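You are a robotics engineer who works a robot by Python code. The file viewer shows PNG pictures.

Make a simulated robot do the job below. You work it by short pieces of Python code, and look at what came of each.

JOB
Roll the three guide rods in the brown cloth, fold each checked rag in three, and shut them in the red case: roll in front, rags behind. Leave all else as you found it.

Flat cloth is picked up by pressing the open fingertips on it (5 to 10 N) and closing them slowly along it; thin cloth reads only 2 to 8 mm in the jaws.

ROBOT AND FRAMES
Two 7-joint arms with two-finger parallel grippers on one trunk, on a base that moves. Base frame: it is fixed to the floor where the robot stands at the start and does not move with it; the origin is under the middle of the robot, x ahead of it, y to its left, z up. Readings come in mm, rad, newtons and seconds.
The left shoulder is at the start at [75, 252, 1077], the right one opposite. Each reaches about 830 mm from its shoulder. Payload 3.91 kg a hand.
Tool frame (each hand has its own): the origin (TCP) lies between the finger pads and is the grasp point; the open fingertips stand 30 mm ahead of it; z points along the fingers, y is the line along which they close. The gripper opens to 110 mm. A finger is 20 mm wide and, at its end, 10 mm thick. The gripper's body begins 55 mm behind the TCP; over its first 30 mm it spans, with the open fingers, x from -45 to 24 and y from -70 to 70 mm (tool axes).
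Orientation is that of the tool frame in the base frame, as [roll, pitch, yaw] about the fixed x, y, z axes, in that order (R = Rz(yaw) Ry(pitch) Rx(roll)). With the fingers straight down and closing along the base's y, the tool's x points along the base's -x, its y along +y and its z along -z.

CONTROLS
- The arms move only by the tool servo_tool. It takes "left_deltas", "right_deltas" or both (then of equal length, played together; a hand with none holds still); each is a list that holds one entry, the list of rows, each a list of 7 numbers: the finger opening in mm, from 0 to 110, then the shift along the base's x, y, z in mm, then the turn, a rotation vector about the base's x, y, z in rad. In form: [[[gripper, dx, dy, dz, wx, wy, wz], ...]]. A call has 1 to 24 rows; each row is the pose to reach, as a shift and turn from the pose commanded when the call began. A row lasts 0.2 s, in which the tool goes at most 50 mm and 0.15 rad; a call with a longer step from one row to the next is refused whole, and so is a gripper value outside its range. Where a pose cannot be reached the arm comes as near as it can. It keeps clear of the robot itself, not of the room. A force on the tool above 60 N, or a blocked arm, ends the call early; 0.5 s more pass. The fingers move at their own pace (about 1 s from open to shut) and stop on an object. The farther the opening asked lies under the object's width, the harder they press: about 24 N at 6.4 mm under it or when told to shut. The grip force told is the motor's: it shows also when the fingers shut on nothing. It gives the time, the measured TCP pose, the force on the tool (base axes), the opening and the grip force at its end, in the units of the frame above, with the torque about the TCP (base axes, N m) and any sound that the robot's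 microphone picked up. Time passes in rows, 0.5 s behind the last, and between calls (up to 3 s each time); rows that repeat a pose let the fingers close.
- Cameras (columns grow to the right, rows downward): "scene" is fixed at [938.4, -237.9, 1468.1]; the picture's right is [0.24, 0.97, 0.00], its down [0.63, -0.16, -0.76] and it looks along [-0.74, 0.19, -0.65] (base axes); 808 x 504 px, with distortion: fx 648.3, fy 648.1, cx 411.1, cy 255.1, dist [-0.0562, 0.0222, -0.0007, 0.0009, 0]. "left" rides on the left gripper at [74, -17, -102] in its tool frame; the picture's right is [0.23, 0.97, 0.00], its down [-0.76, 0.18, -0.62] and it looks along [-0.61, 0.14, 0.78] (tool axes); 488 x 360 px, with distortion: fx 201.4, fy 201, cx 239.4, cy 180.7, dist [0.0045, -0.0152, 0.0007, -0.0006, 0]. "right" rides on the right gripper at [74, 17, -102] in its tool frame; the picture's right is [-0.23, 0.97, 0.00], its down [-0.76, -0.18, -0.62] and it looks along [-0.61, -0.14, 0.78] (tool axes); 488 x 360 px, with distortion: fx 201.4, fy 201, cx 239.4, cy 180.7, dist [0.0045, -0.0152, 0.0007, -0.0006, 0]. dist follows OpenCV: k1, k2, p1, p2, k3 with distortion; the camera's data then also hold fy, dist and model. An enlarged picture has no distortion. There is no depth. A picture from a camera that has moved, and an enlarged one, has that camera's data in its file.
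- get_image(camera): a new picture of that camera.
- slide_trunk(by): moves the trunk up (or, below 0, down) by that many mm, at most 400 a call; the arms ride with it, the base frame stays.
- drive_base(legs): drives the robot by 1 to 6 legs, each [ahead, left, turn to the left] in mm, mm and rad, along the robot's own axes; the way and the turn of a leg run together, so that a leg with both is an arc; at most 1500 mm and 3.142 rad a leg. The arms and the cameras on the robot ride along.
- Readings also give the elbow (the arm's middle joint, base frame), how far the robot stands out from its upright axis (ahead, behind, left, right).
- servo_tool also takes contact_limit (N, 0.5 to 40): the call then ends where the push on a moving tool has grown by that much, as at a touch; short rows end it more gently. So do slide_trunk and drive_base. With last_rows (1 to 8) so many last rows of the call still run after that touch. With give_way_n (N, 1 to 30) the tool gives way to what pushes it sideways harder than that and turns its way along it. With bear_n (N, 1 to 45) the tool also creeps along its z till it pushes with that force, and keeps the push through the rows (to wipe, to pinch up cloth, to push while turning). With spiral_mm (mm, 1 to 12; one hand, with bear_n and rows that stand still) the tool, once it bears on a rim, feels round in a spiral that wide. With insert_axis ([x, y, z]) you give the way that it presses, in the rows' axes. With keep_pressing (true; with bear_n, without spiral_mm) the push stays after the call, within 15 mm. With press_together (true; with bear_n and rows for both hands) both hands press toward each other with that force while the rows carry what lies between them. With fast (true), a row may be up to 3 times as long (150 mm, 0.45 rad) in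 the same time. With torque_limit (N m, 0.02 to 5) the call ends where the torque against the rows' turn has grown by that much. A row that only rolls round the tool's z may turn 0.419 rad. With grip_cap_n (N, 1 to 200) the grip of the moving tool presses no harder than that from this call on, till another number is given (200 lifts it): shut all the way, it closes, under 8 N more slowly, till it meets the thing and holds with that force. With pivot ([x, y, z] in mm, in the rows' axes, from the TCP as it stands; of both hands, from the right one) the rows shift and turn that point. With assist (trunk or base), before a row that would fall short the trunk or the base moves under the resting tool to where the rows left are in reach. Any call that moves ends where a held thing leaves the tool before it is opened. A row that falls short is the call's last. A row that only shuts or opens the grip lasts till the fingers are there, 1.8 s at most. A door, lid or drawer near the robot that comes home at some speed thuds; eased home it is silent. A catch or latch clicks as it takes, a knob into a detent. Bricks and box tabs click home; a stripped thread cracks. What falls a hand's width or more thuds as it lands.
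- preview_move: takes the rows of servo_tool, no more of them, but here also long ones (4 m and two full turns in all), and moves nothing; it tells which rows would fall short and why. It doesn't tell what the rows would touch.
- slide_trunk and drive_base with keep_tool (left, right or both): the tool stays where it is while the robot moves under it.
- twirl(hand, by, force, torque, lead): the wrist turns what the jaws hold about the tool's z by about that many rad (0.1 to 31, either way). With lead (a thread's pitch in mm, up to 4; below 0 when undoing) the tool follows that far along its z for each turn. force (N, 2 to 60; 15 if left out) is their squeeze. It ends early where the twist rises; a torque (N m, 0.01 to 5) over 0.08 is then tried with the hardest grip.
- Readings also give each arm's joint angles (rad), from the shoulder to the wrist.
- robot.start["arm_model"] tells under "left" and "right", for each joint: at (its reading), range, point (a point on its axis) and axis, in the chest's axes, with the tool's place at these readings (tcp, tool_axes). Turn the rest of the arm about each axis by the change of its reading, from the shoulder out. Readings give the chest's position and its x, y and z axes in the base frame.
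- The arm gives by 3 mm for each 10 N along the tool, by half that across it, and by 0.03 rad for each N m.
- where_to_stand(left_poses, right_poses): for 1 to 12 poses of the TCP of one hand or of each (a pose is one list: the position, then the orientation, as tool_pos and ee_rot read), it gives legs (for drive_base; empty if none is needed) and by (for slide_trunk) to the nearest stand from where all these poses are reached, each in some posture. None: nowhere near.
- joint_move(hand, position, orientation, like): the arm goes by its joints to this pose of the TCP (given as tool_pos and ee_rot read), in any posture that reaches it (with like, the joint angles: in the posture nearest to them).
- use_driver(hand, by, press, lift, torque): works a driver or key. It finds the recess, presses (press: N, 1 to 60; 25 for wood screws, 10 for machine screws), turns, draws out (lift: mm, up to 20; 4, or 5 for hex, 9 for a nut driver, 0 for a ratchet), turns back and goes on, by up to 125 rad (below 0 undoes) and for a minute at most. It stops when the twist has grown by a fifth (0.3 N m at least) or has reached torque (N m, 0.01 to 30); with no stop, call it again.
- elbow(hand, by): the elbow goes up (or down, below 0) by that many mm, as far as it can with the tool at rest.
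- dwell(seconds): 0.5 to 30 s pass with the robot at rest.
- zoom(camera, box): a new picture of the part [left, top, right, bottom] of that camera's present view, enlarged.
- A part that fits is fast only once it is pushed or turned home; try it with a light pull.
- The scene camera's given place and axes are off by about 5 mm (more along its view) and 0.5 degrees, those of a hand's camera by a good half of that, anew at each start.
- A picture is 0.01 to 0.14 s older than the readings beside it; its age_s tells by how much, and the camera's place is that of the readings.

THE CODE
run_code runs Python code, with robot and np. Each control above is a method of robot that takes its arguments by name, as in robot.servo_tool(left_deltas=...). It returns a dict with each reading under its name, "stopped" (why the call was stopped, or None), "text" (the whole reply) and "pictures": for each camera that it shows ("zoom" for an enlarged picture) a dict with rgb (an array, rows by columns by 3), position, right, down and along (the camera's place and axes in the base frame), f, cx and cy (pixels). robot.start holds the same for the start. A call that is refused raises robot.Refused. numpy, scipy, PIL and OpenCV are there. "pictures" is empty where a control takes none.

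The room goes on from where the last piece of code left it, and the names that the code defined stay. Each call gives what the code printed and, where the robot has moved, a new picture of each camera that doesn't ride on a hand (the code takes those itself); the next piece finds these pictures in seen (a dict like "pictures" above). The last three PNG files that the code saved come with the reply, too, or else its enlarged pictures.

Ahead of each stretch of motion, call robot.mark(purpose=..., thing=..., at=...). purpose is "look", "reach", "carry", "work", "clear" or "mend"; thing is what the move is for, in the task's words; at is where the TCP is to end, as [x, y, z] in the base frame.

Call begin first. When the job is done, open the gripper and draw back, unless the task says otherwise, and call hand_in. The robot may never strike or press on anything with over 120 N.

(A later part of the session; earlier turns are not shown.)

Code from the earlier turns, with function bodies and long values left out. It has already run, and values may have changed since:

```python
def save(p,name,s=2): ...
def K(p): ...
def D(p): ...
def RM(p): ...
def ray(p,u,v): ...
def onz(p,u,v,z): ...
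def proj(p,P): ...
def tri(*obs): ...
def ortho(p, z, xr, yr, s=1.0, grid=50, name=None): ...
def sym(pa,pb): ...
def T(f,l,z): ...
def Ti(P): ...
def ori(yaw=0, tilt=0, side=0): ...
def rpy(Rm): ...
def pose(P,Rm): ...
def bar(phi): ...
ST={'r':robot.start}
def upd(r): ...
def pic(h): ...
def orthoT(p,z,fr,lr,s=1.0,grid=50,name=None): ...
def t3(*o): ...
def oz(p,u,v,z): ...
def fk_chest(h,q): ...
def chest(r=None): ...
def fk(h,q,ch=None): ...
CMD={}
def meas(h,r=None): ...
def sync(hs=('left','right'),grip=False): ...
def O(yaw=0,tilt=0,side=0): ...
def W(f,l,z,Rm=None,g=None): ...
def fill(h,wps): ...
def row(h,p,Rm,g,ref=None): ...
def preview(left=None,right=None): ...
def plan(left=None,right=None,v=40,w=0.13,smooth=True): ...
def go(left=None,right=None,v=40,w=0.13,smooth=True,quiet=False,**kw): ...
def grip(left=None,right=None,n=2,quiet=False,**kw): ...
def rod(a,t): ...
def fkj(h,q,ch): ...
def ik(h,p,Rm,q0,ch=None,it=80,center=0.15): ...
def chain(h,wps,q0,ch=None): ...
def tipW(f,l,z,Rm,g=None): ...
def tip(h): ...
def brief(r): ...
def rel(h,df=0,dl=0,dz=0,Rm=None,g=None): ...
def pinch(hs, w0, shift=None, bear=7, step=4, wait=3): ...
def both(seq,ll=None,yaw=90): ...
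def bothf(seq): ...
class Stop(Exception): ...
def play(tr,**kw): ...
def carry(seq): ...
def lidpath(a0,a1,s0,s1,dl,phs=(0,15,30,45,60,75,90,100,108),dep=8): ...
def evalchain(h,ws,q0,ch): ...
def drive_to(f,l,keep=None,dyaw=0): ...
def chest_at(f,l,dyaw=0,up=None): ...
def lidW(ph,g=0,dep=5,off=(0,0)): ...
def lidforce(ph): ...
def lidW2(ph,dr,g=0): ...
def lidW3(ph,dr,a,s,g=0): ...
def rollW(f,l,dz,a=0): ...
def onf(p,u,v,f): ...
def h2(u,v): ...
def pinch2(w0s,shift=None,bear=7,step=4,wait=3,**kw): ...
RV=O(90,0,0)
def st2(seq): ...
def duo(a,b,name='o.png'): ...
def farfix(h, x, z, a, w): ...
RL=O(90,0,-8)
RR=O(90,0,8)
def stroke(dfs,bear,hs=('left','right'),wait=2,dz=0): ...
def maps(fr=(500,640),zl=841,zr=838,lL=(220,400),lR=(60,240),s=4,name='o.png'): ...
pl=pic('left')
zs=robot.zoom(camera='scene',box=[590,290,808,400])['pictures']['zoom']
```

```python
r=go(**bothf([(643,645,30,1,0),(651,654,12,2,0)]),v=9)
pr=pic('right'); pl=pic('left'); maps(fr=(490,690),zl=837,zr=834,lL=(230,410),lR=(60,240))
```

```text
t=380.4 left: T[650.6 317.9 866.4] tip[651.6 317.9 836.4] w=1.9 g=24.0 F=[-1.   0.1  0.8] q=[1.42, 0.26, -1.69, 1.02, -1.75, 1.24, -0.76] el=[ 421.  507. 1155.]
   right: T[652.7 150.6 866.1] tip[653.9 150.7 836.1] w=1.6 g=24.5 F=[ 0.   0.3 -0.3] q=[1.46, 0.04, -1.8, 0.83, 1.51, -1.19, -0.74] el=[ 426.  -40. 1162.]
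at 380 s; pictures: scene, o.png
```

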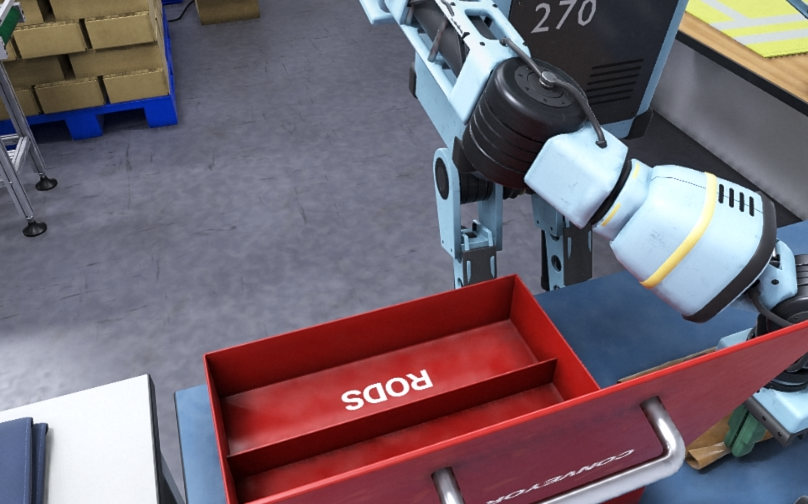

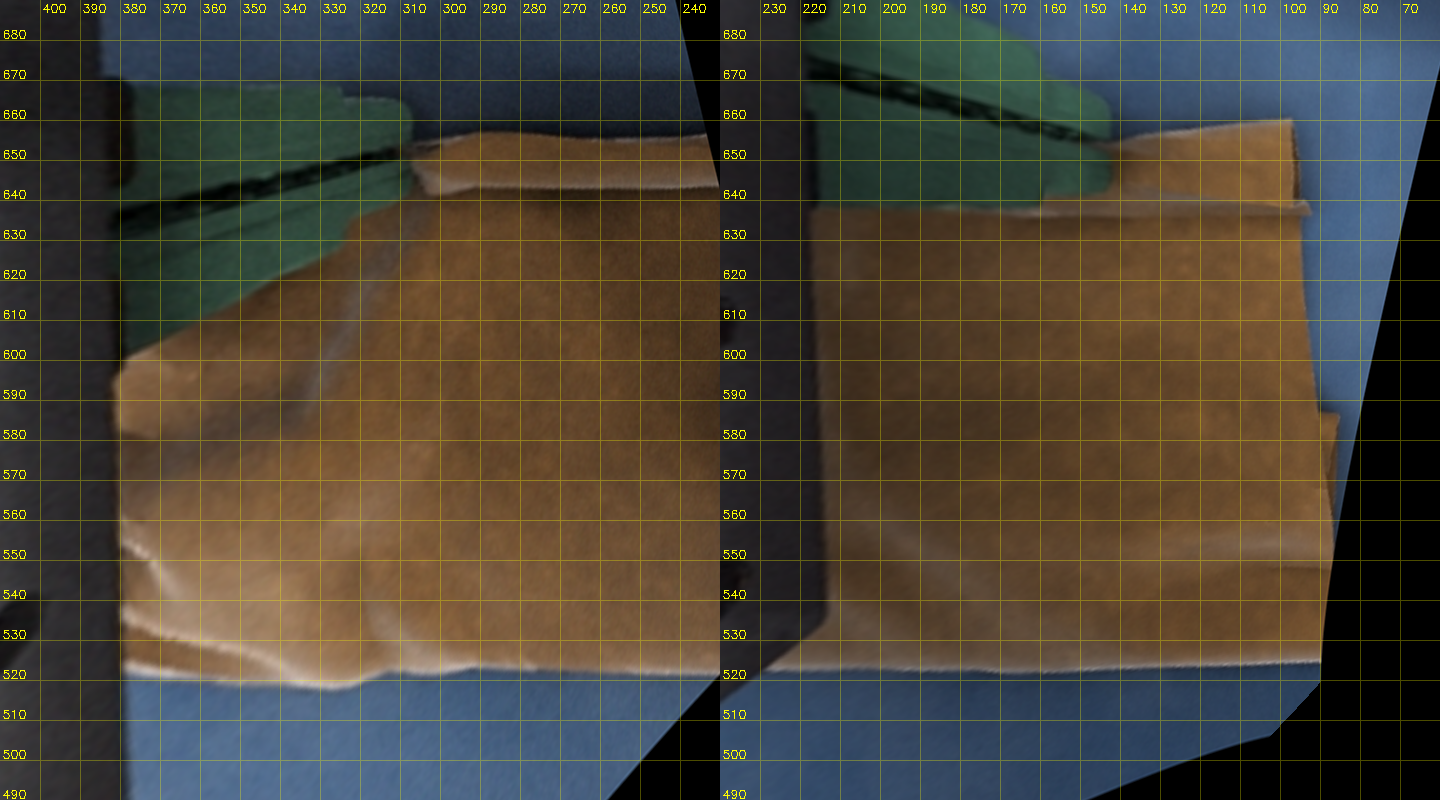

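```python
robot.mark(purpose='work',thing='roll of rods in the brown cloth',at=T(496,175,872).tolist())
r=go(left=[tipW(660,318,834,O(90,4,0),20),tipW(672,318,836,O(90,8,0),22),tipW(660,316,862,O(90,5,-2),22),tipW(590,304,866,RL,4),tipW(571,300,851,RL,4)],
     right=[tipW(662,151,833,O(90,4,0),20),tipW(674,151,835,O(90,8,0),22),tipW(660,154,860,O(90,5,2),22),tipW(588,171,863,RR,4),tipW(568,175,847,RR,4)],v=[6,10,16,28,14],quiet=True)
pr=pic('right'); pl=pic('left'); maps(fr=(490,700),zl=837,zr=834,lL=(230,410),lR=(60,240),s=3,name='o2.png')
r=stroke(np.linspace(0,-70,10)[1:],3.5,wait=3)
pr=pic('right'); pl=pic('left'); maps(fr=(450,660),zl=837,zr=834,lL=(230,410),lR=(60,240),s=3)
zs=robot.zoom(camera='scene',box=[585,320,685,390])['pictures']['zoom']; save(zs,'z1.png',1)
```

```text
t=385.5 left: T[500.9 304.2 874.2] tip[501.  300.2 844.5] w=4.3 g=0.1 F=[-0.4  0.7  3.6] q=[1.39, 0.56, -1.73, 1.76, -1.88, 1.18, -0.31] el=[ 388.  601. 1153.]
   right: T[497.6 173.  869.1] tip[497.9 177.1 839.4] w=4.1 g=0.1 F=[-0.1  0.6  4.7] q=[1.48, 0.32, -1.87, 1.64, 1.32, -1.09, -0.18] el=[ 419. -131. 1168.]
at 386 s; pictures: scene, o2.png, o.png, z1.png
```

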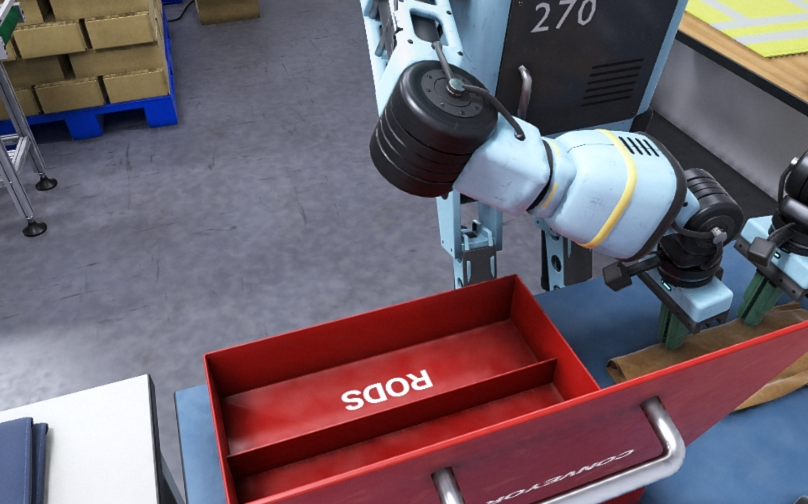

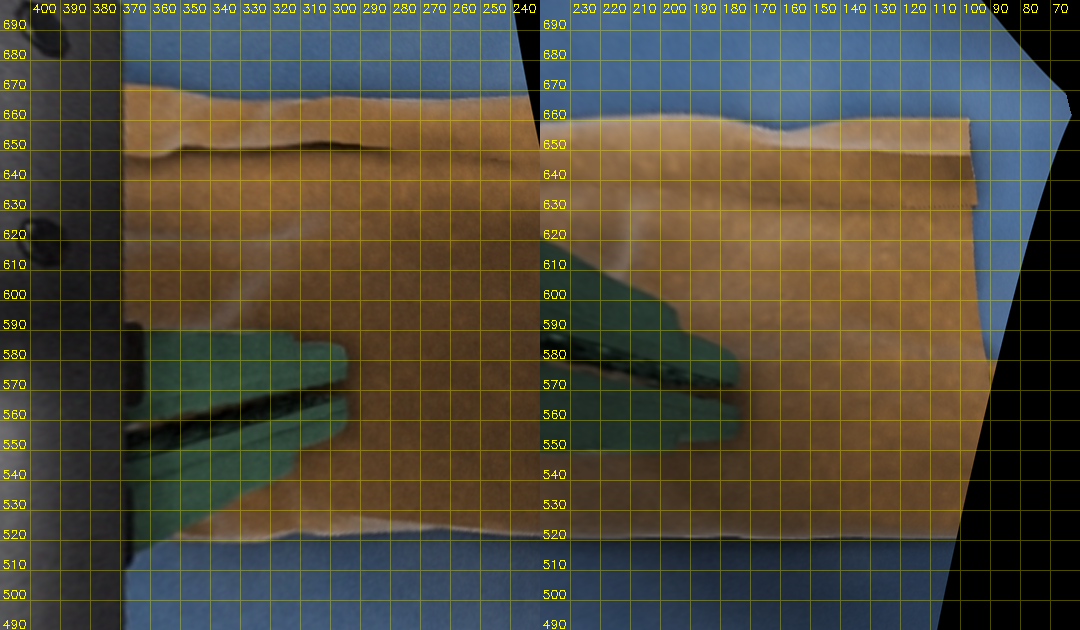

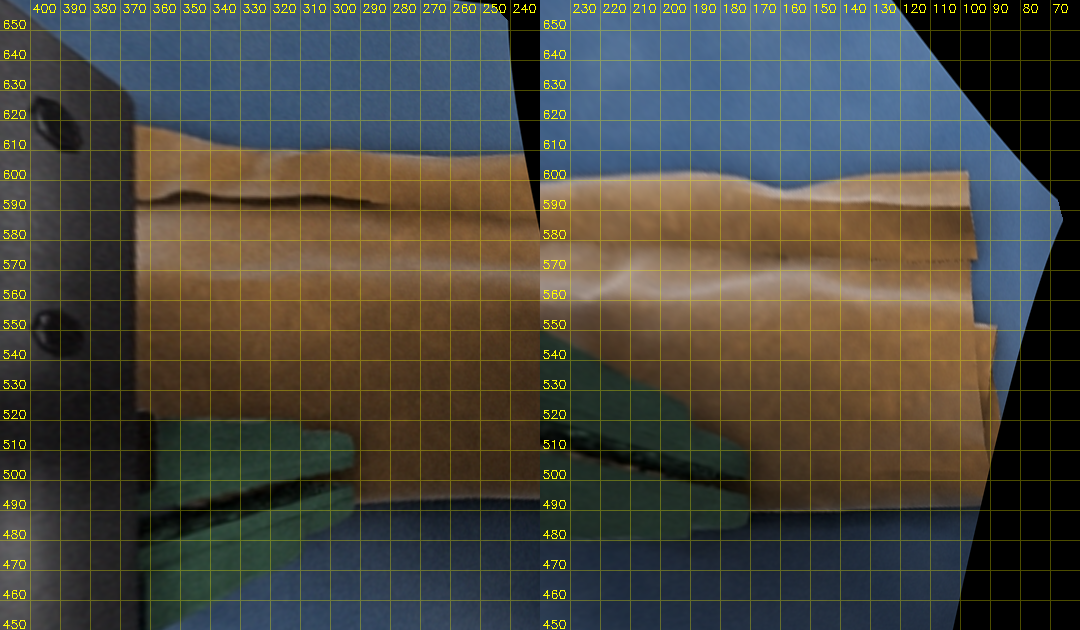

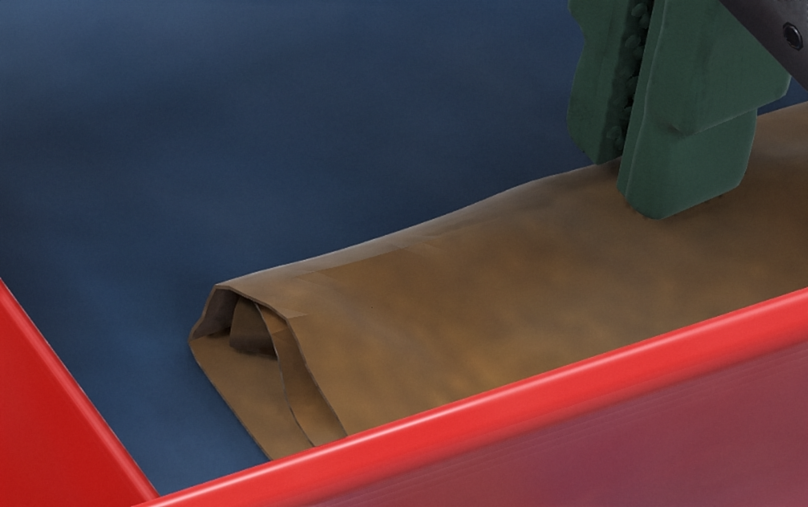

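```python
zr=robot.zoom(camera='right',box=[20,20,160,130])['pictures']['zoom']; zl=robot.zoom(camera='left',box=[60,0,200,180])['pictures']['zoom']; duo(zl,zr,'z.png')
zs=robot.zoom(camera='scene',box=[715,355,808,420])['pictures']['zoom']; save(zs,'z1.png',2)
```

```text
at 386 s; pictures: z.png, z1.png
```

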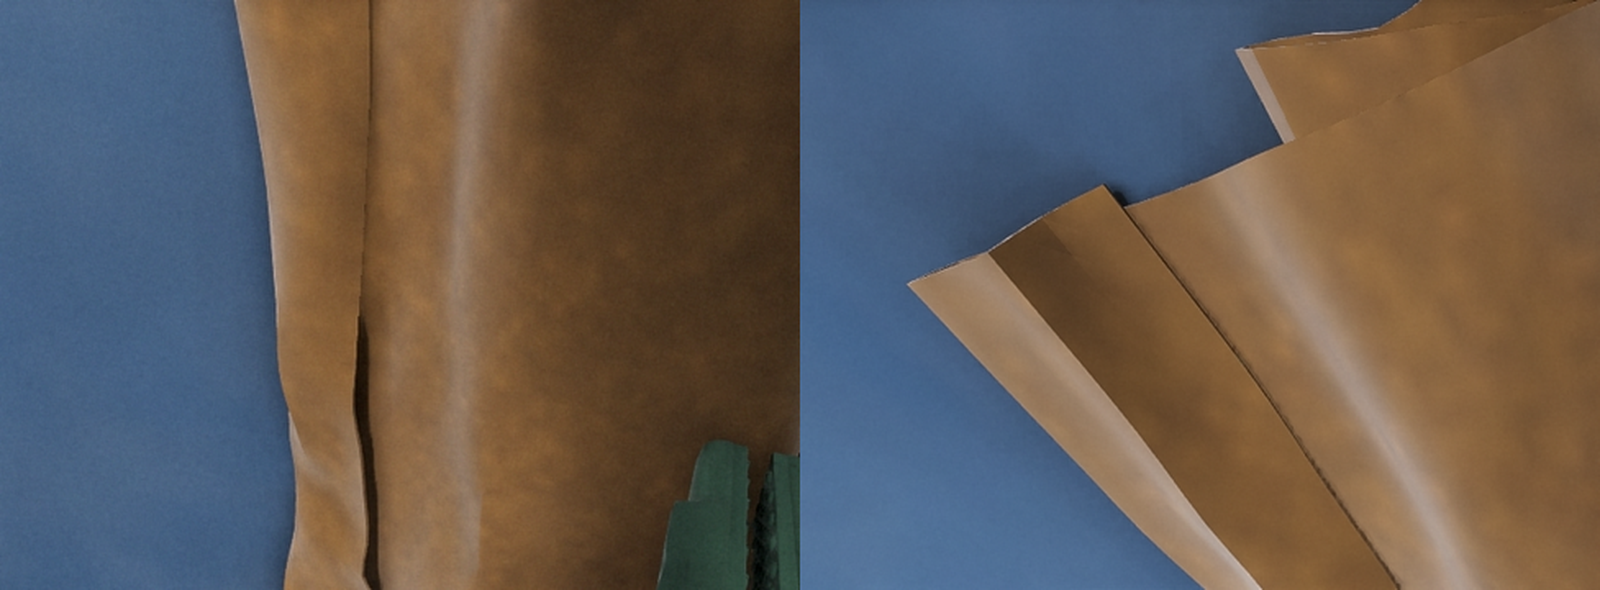

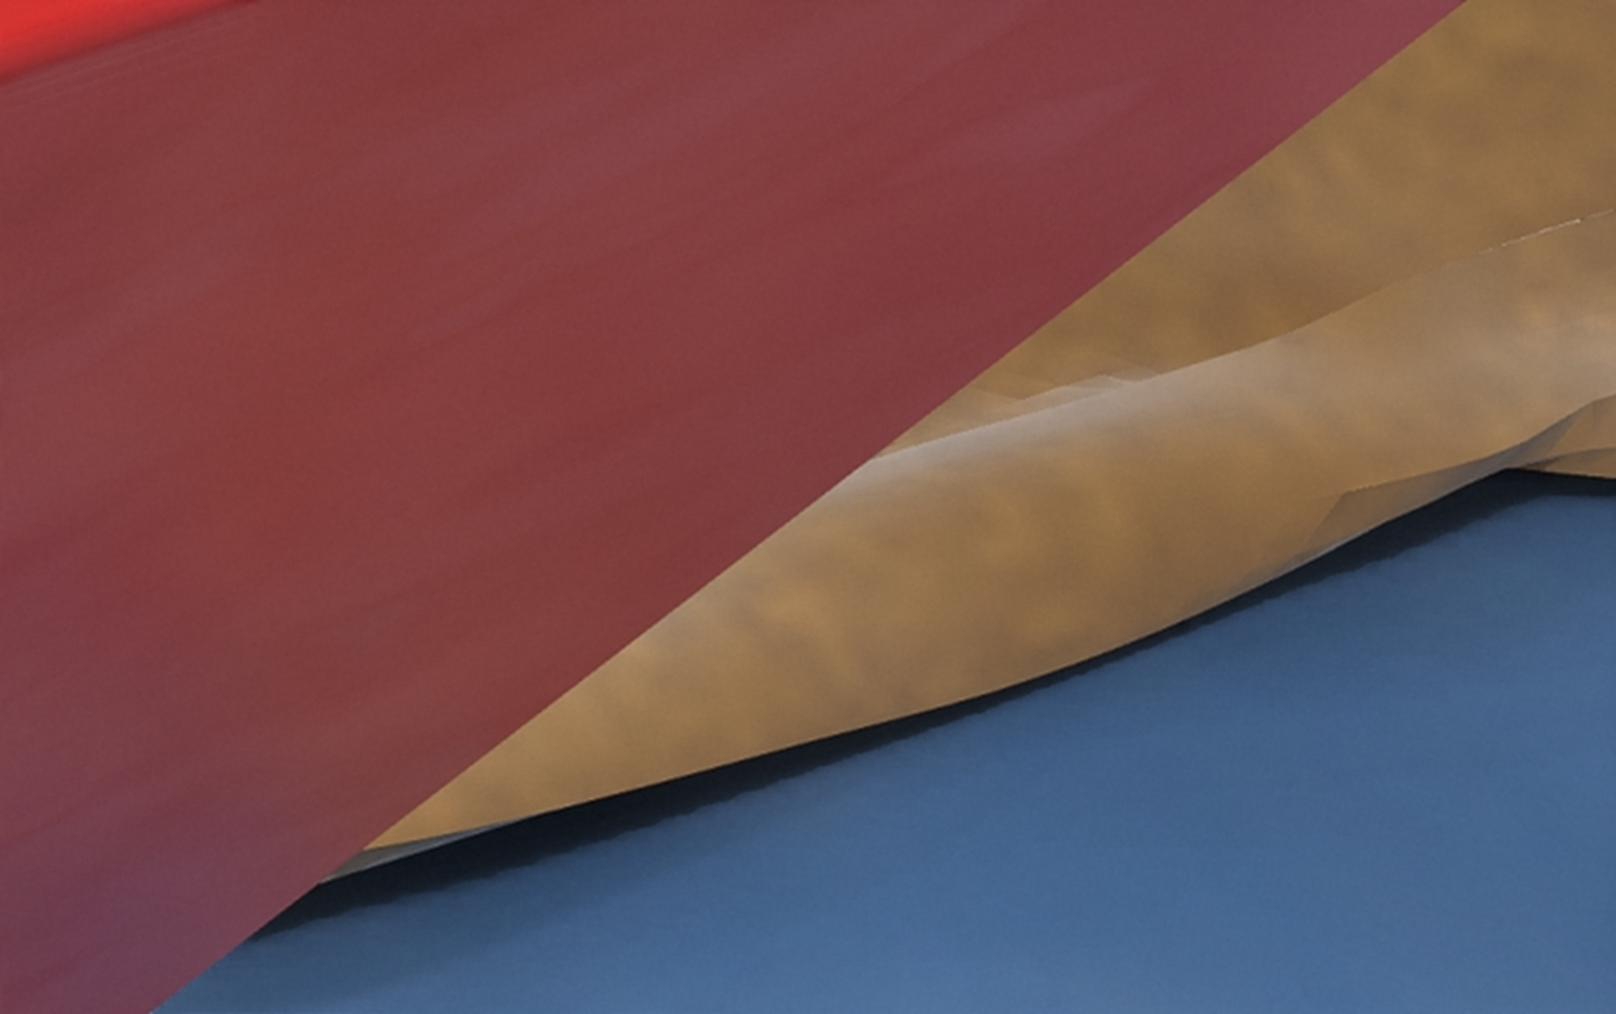

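```python
robot.mark(purpose='mend',thing='hem of the brown cloth',at=T(660,160,858).tolist())
BL=O(90,12,-4); BR=O(90,12,4)
r=go(left=[tipW(503,300,860,RL,10),tipW(590,305,862,O(90,8,-5),22),tipW(623,308,846,BL,22),tipW(624,308,834,BL,22)],
     right=[tipW(500,176,856,RR,10),tipW(575,166,858,O(90,8,5),22),tipW(606,160,843,BR,22),tipW(607,160,831.5,BR,22)],v=[14,30,20,10],quiet=True)
r=stroke(np.linspace(0,52,7)[1:],1.5,wait=3)
pr=pic('right'); pl=pic('left'); maps(fr=(470,680),zl=828,zr=825,lL=(230,410),lR=(60,240),s=3)
```

```text
t=389.8 left: T[670.  309.9 865.7] tip[676.1 307.8 836.4] w=22.4 g=0.0 F=[-1.   0.   0.8] q=[1.4, 0.3, -1.68, 1.1, -1.88, 1.08, -0.67] el=[ 417.  522. 1151.]
   right: T[653.4 157.8 857.1] tip[659.2 159.9 827.7] w=21.9 g=0.1 F=[-0.4 -0.1  0.3] q=[1.45, 0.13, -1.82, 1.02, 1.34, -1.03, -0.56] el=[ 424.  -68. 1158.]
at 390 s; pictures: scene, o.png
```

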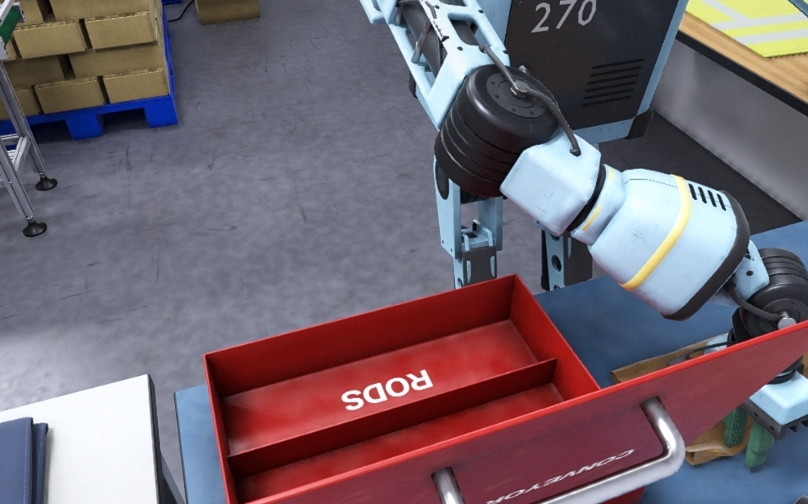

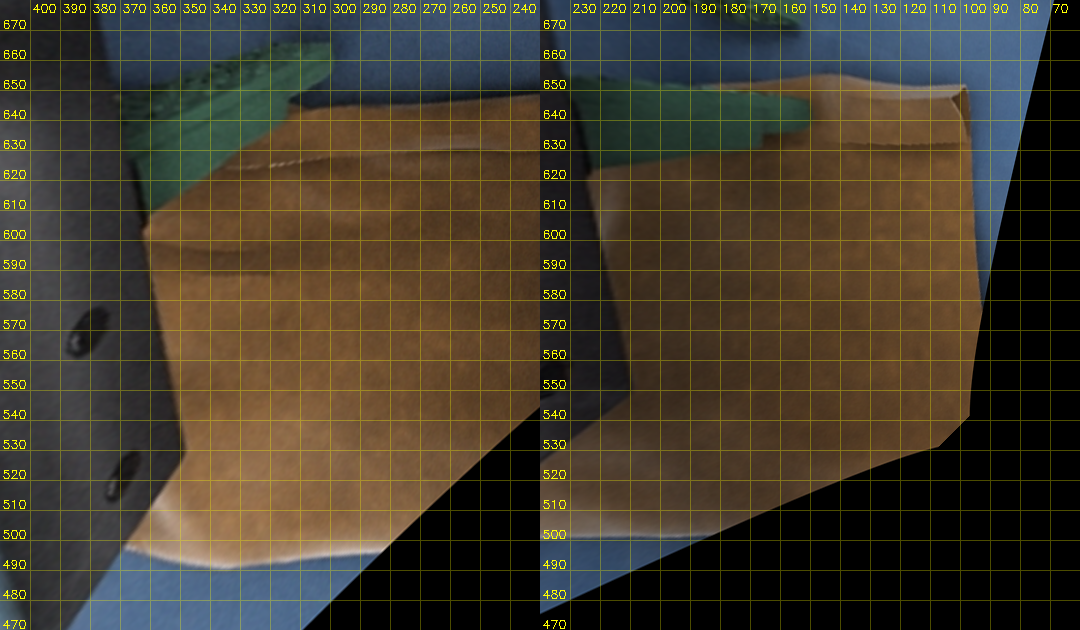

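```python
robot.mark(purpose='mend',thing='hem of the brown cloth',at=T(655,150,854).tolist())
r=go(left=[tipW(670,308,850,O(90,8,-3),10),tipW(630,314,848,RV,3),tipW(625,314,838,RV,3)],
     right=[tipW(657,158,845,O(90,8,3),10),tipW(636,150,845,RV,3),tipW(632,150,835,RV,3)],v=[14,20,10],quiet=True)
pr=pic('right'); pl=pic('left'); maps(fr=(580,680),zl=828,zr=825,lL=(240,380),lR=(70,210),s=5); brief(r)
```

```text
t=391.3 left: T[623.6 314.4 868.7] tip[623.8 314.4 838.7] w=2.4 g=0.1 F=[-0.6  0.2  0.7] q=[1.42, 0.32, -1.68, 1.16, -1.77, 1.26, -0.67] el=[ 417.  525. 1154.]
   right: T[631.5 149.2 866. ] tip[631.8 149.1 836. ] w=3.8 g=0.1 F=[-0.1  0.  -0.3] q=[1.45, 0.09, -1.78, 0.95, 1.47, -1.23, -0.67] el=[ 425.  -56. 1161.]
at 391 s; pictures: scene, o.png
```

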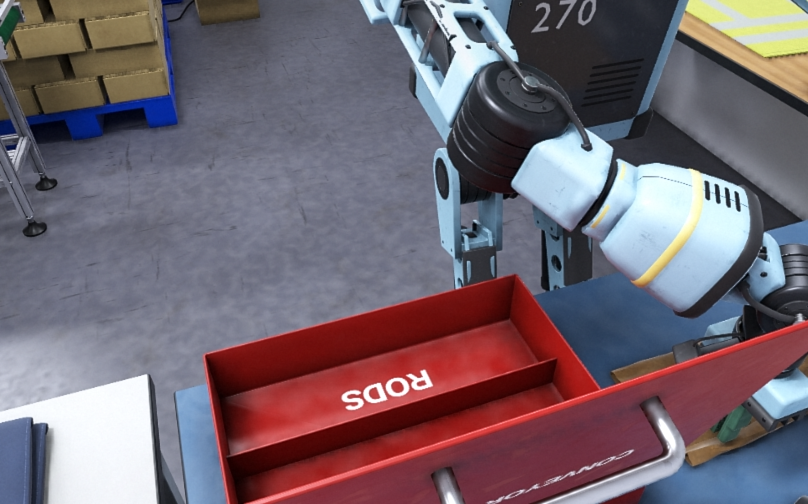

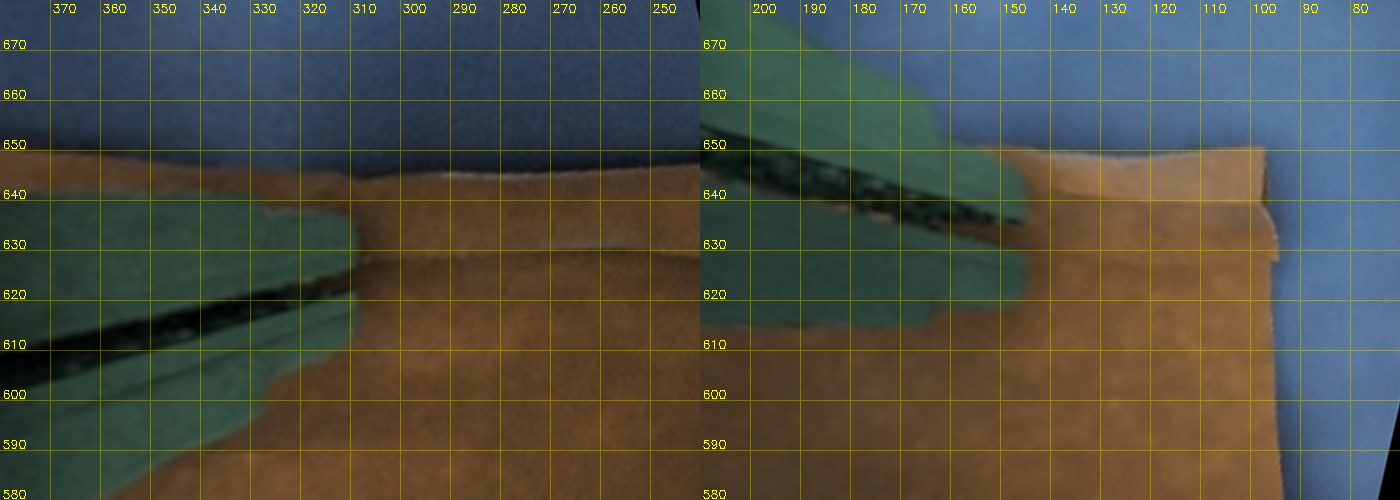

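```python
r=go(left=[tipW(625.5,314,829,RV,3)],right=[tipW(626,149,826.5,RV,3)],v=6,quiet=True)
ws=[3,3,3,9,15,21,27,33,39,45,50]
tr={h:[(CMD[h][0]+T(0.5*(w-3),0,0),RV,float(w)) for w in ws] for h in ('left','right')}
r=play(tr,bear_n=4); brief(r)
pr=pic('right'); pl=pic('left'); maps(fr=(580,700),zl=828,zr=825,lL=(240,380),lR=(70,210),s=5)
zs=robot.zoom(camera='scene',box=[668,360,808,480])['pictures']['zoom']; save(zs,'z1.png',1)
```

```text
t=394.8 left: T[648.2 314.2 857.7] tip[648.3 314.2 827.7] w=50.2 g=0.1 F=[-1.6 -0.6  3.1] q=[1.4, 0.23, -1.66, 0.96, -1.74, 1.25, -0.79] el=[ 420.  496. 1147.]
   right: T[649.3 148.9 852.7] tip[649.5 148.9 822.7] w=49.1 g=0.0 F=[-1.   0.4  3.6] q=[1.41, 0.02, -1.75, 0.75, 1.48, -1.22, -0.79] el=[ 421.  -30. 1149.]
at 395 s; pictures: scene, o.png, z1.png
```

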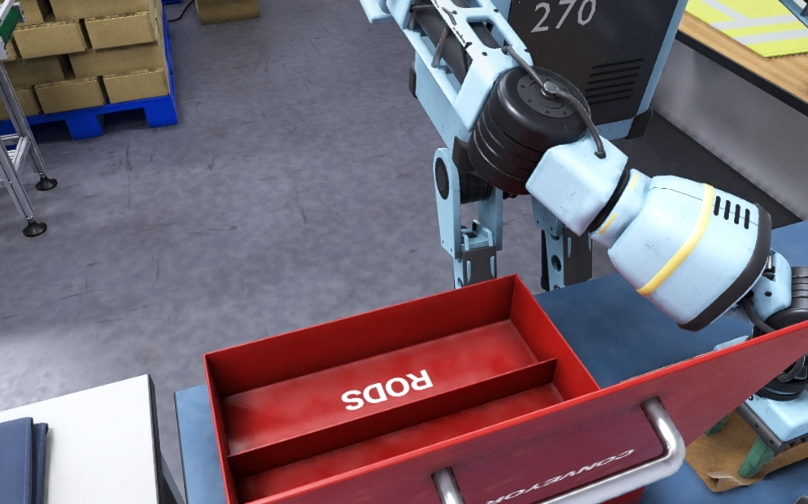

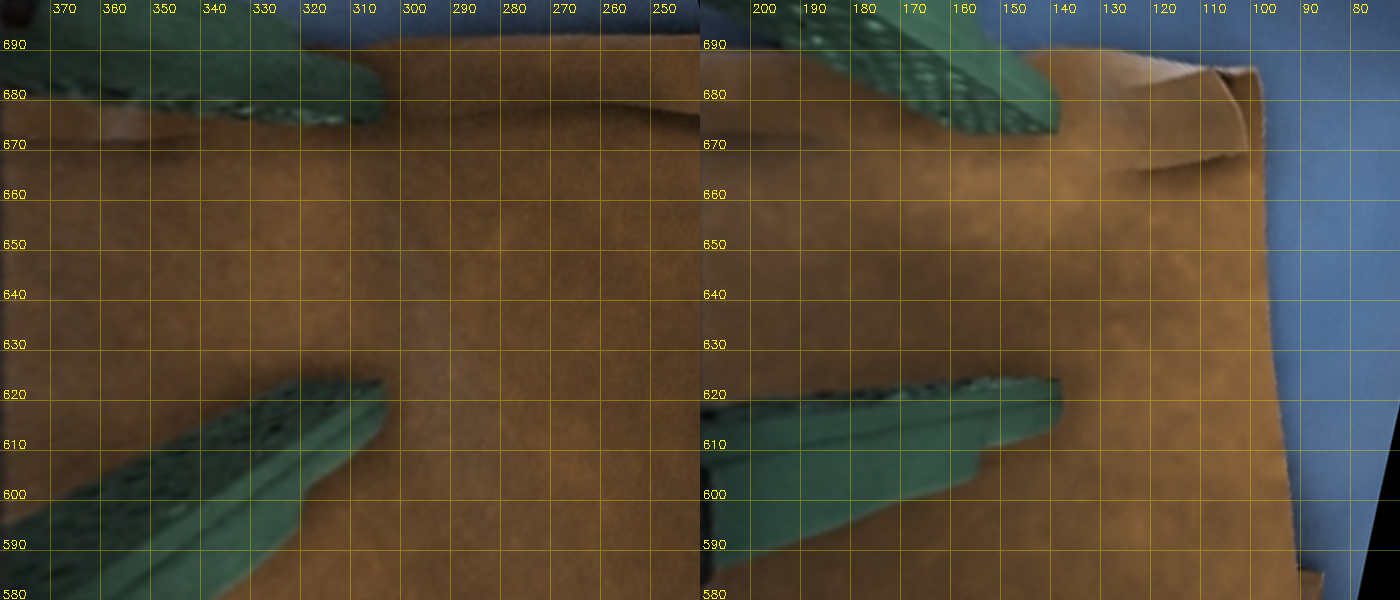

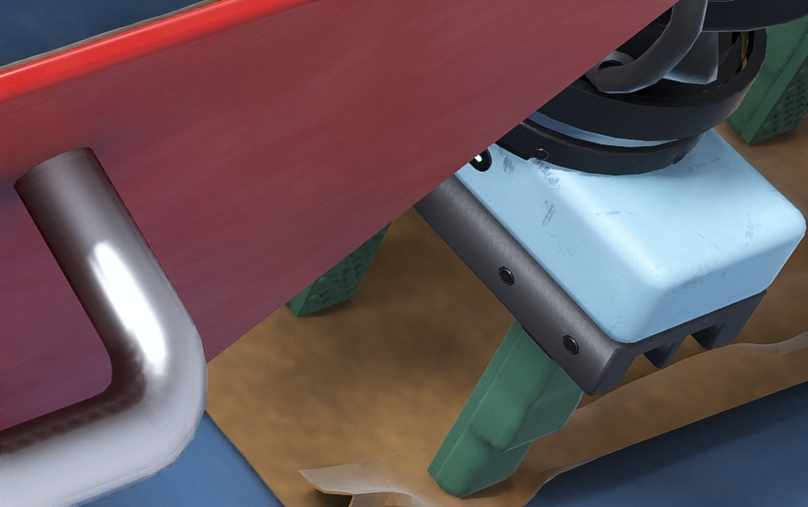

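```python
r=go(left=[tipW(652,314,838,RV,50),tipW(645,310,862,RV,20)],right=[tipW(652,149,834,RV,50),tipW(645,152,860,RV,20)],v=[6,16])
pr=pic('right'); pl=pic('left'); maps(fr=(500,730),zl=828,zr=825,lL=(230,410),lR=(60,240),s=3)
zs=robot.zoom(camera='scene',box=[668,380,808,500])['pictures']['zoom']; save(zs,'z1.png',2)
```

```text
t=396.4 left: T[645.3 310.6 891.1] tip[645.3 310.7 861.1] w=20.0 g=0.0 F=[-0.7  0.3  0.6] q=[1.45, 0.27, -1.66, 1.06, -1.73, 1.31, -0.74] el=[ 425.  509. 1165.]
   right: T[644.9 151.8 888.4] tip[644.9 151.9 858.4] w=19.7 g=0.0 F=[ 0.   0.  -0.3] q=[1.47, 0.07, -1.72, 0.89, 1.48, -1.28, -0.72] el=[ 428.  -49. 1168.]
at 396 s; pictures: scene, o.png, z1.png
```

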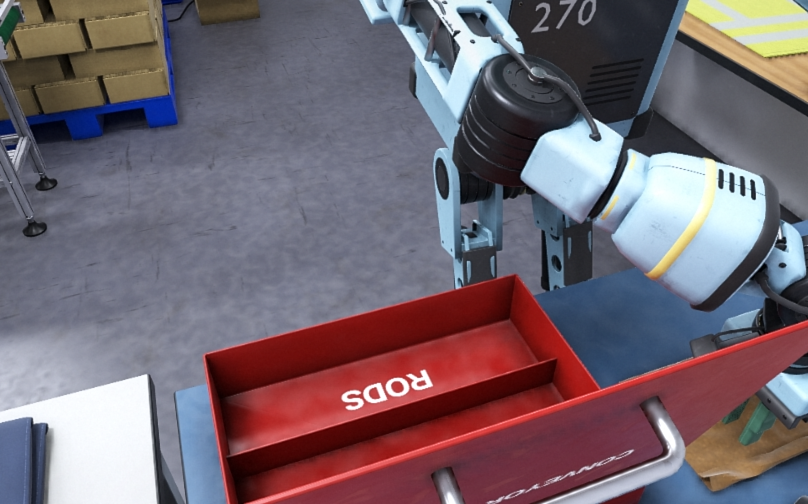

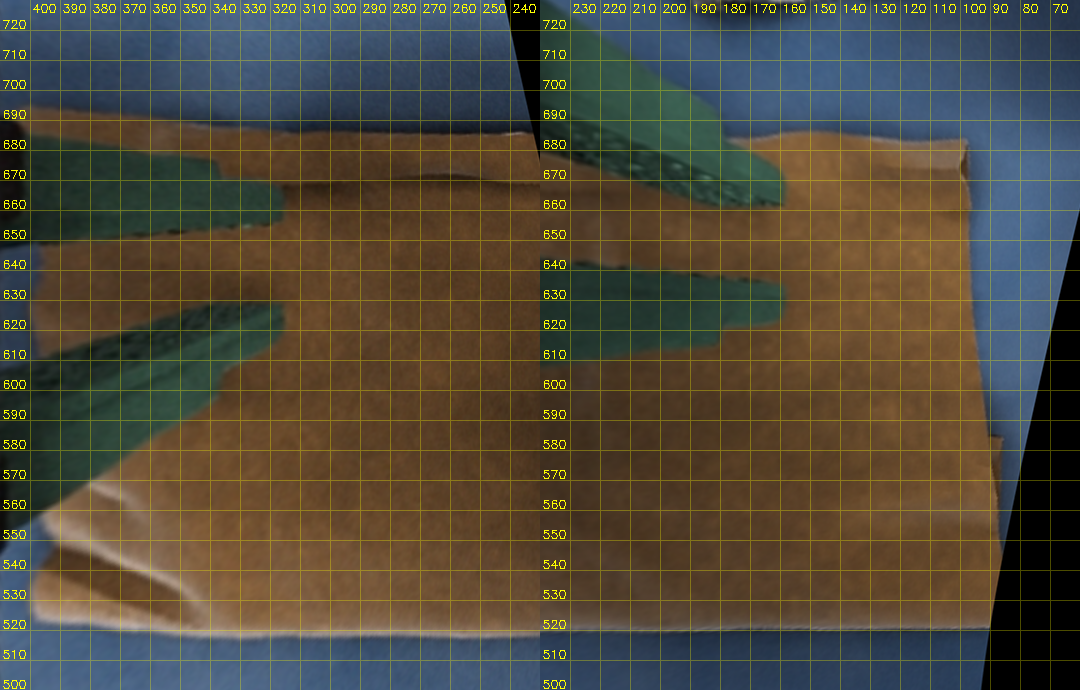

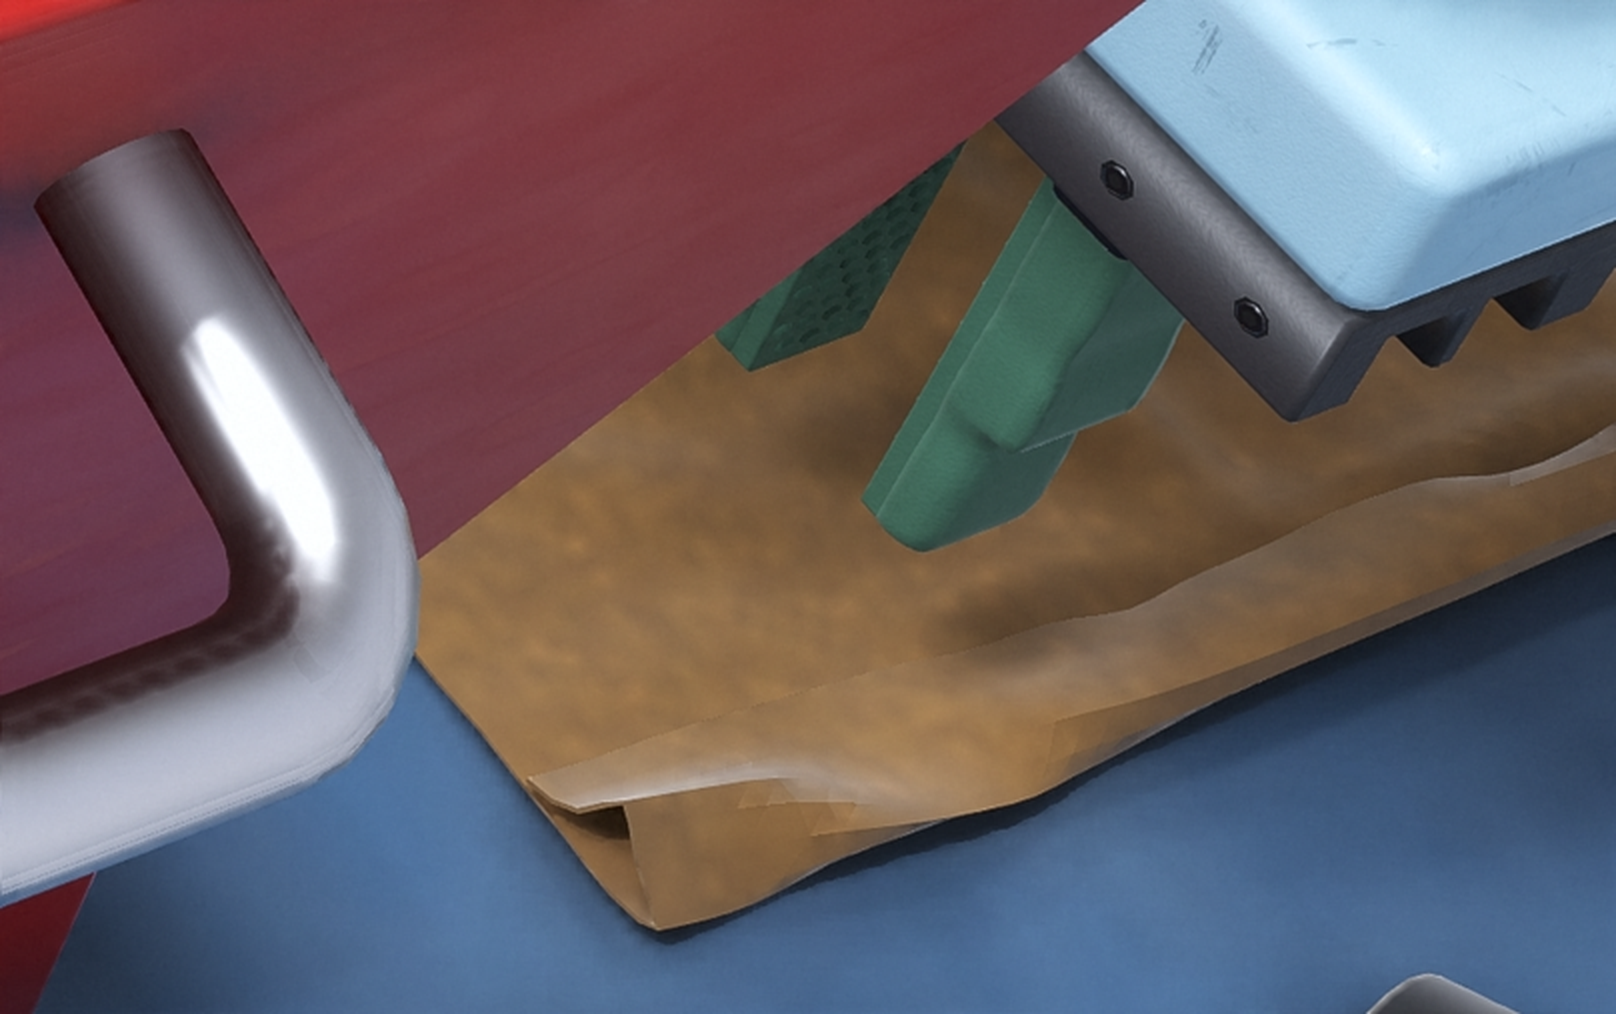

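```python
robot.mark(purpose='work',thing='roll of rods in the brown cloth',at=T(470,175,872).tolist())
def dough(fl,fr_,L,bear=3.5,zl=850,zr=846):
    pL=tip('left'); pR=tip('right')
    up=lambda p,z0: max(p[2],z0+9)
    r=go(left=[tipW(pL[0]+0.15*(fl-pL[0]),300+0.6*(pL[1]-300),up(pL,zl),RL,4),tipW(fl,300,zl+7,RL,4),tipW(fl,300,zl,RL,4)],
         right=[tipW(pR[0]+0.15*(fr_-pR[0]),175+0.6*(pR[1]-175),up(pR,zr),RR,4),tipW(fr_,175,zr+7,RR,4),tipW(fr_,175,zr,RR,4)],v=[14,22,10],quiet=True)
    return stroke(np.linspace(0,-L,int(np.ceil(L/9))+1)[1:],bear,wait=3)
r=dough(573,570,68)
pr=pic('right'); pl=pic('left'); maps(fr=(450,660),zl=837,zr=834,lL=(230,410),lR=(60,240),s=3)
zs=robot.zoom(camera='scene',box=[585,320,685,390])['pictures']['zoom']; save(zs,'z1.png',1)
```

```text
t=400.4 left: T[504.8 303.8 873.9] tip[504.9 299.7 844.2] w=4.3 g=0.1 F=[-1.2 -0.2  3.4] q=[1.35, 0.56, -1.68, 1.75, -1.9, 1.2, -0.34] el=[ 385.  602. 1145.]
   right: T[502.1 171.7 869.2] tip[502.2 175.8 839.5] w=3.5 g=0.3 F=[ 0.5 -0.1  3.1] q=[1.41, 0.33, -1.77, 1.62, 1.28, -1.16, -0.22] el=[ 413. -134. 1150.]
at 400 s; pictures: scene, o.png, z1.png
```

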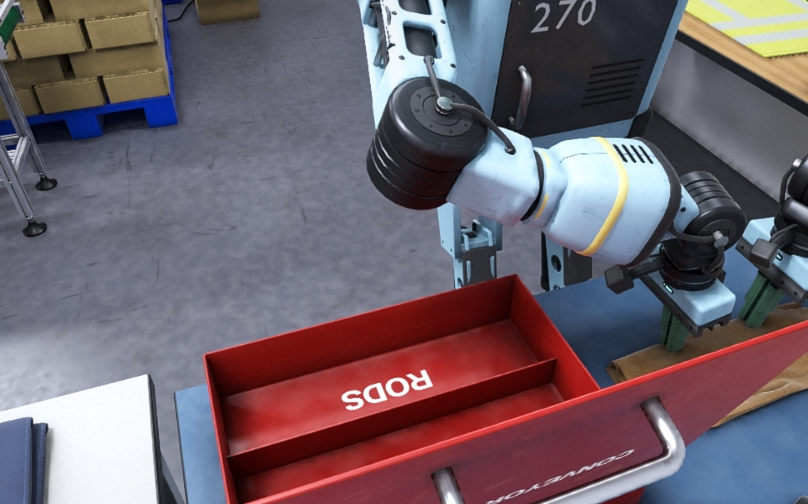

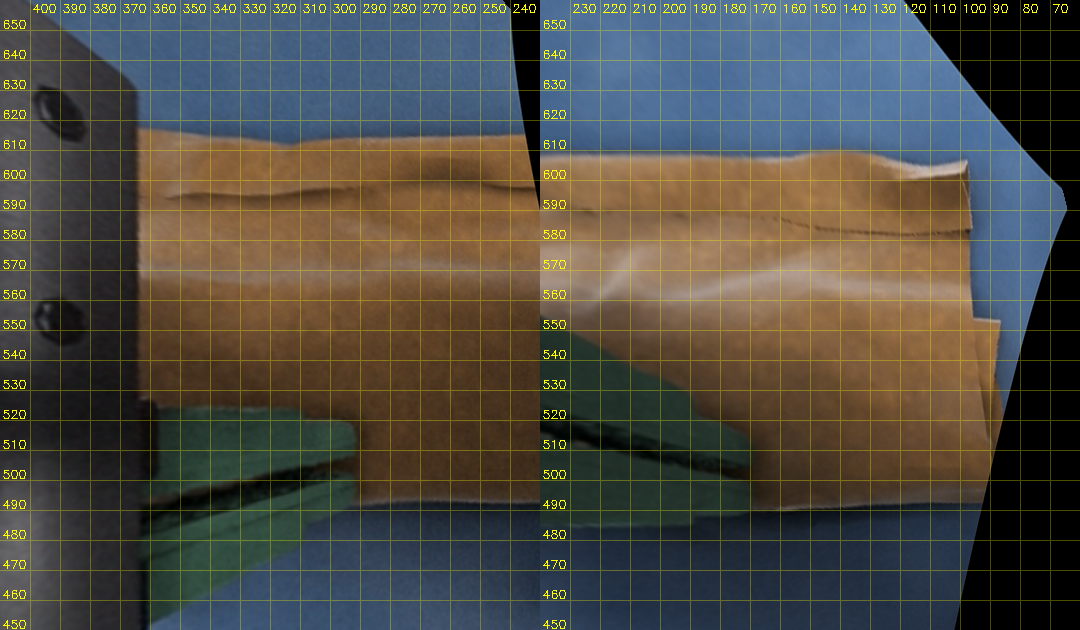

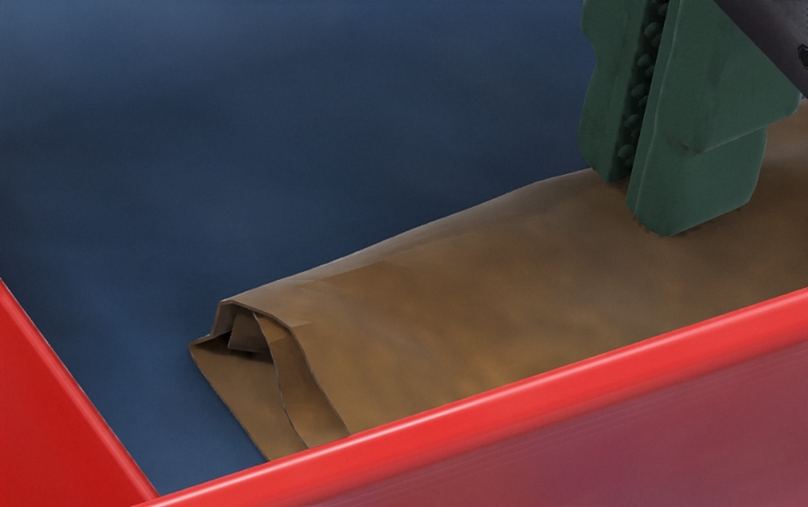

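```python
r=dough(539,536,66,zl=848,zr=844)
pr=pic('right'); pl=pic('left'); maps(fr=(420,600),zl=837,zr=834,lL=(230,410),lR=(60,240),s=3)
zs=robot.zoom(camera='scene',box=[575,300,675,385])['pictures']['zoom']; save(zs,'z1.png',1)
```

```text
STOPPED stopped in row 9 (left hand): the force on the tool passed its limit at 81 N (the readings are from after the 
t=403.8 left: T[507.1 302.9 873.9] tip[507.2 298.6 844.2] w=4.1 g=0.1 F=[-0.8  0.5  3.5] q=[1.35, 0.56, -1.67, 1.74, -1.89, 1.2, -0.34] el=[ 385.  602. 1143.]
   right: T[503.9 171.4 869.2] tip[503.8 175.5 839.5] w=3.2 g=0.0 F=[-0.1 -0.4  3.5] q=[1.4, 0.33, -1.75, 1.61, 1.28, -1.18, -0.24] el=[ 411. -135. 1146.]
Traceback (most recent call last):
  File "code143", line 1, in <module>
    r=dough(539,536,66,zl=848,zr=844)
  File "code142", line 7, in dough
    return stroke(np.linspace(0,-L,int(np.ceil(L/9))+1)[1:],bear,wait=3)
  File "code127", line 6, in stroke
    r=play(tr,bear_n=bear); brief(r); return r
  File "code34", line 8, in play
    brief(r); raise Stop(r['stopped'])
              ^^^^^^^^^^^^^^^^^^^^^^^^
Stop: stopped in row 9 (left hand): the force on the tool passed its limit at 81 N (the readings are from after the stop); the commanded pose is now the measured one
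at 404 s; hardest force stop 81 N; pictures: scene
```

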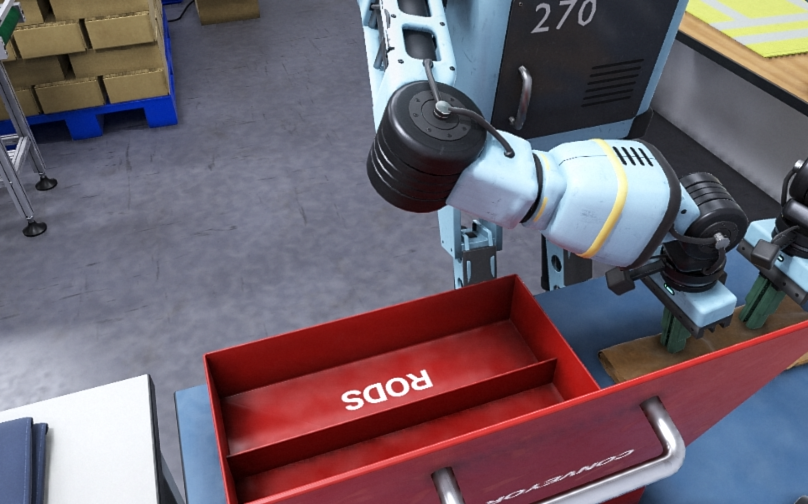

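```python
print(ST['r']['text'])
pr=pic('right'); pl=pic('left'); maps(fr=(440,620),zl=837,zr=834,lL=(230,410),lR=(60,240),s=4)
zs=robot.zoom(camera='scene',box=[585,270,808,400])['pictures']['zoom']; save(zs,'z1.png',2)
save(pl,'l.png',2)
```

```text
t: 403.8
left_tool_pos: [473.3, 353.4, 873.9]
left_ee_rot: [-3.14, -0.143, -1.469]
left_contact_force: [-0.8, 0.4, 3.5]
left_moment: [0.02, -0.11, 0.02]
left_width: 4.1
left_grasp_force: 0.1
left_joint angles: [1.347, 0.56, -1.67, 1.738, -1.894, 1.204, -0.344]
left_elbow: [320.9, 638.2, 1143.0]
right_tool_pos: [483.6, 222.3, 869.2]
right_ee_rot: [3.14, 0.136, -1.468]
right_contact_force: [-0.1, -0.4, 3.5]
right_moment: [-0.05, -0.04, -0.01]
right_width: 3.2
right_grasp_force: 0.0
right_joint angles: [1.398, 0.332, -1.751, 1.611, 1.278, -1.176, -0.237]
right_elbow: [423.0, -92.0, 1146.0]
left joints allow a turn about the tool's z of: [2.618, -3.491]
right joints allow a turn about the tool's z of: [4.014, -2.793]
trunk travel left (down, up): [-508.0, 6.0]
robot x, y, heading: [76.3, 207.7, 0.095]
stands out: [460.0, 280.0, 470.0, 400.0]
chest position: [66.0, 207.5, 1257.5]
chest axes: [[0.9838, 0.0971, -0.1505], [-0.0982, 0.9952, -0.0001], [0.1498, 0.0149, 0.9886]]
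stops so far: 3, the hardest at 94 N
stopped in row 9 (left hand): the force on the tool passed its limit at 81 N (the readings are from after the stop); the commanded pose is now the measured one
at 404 s; pictures: o.png, z1.png, l.png
```

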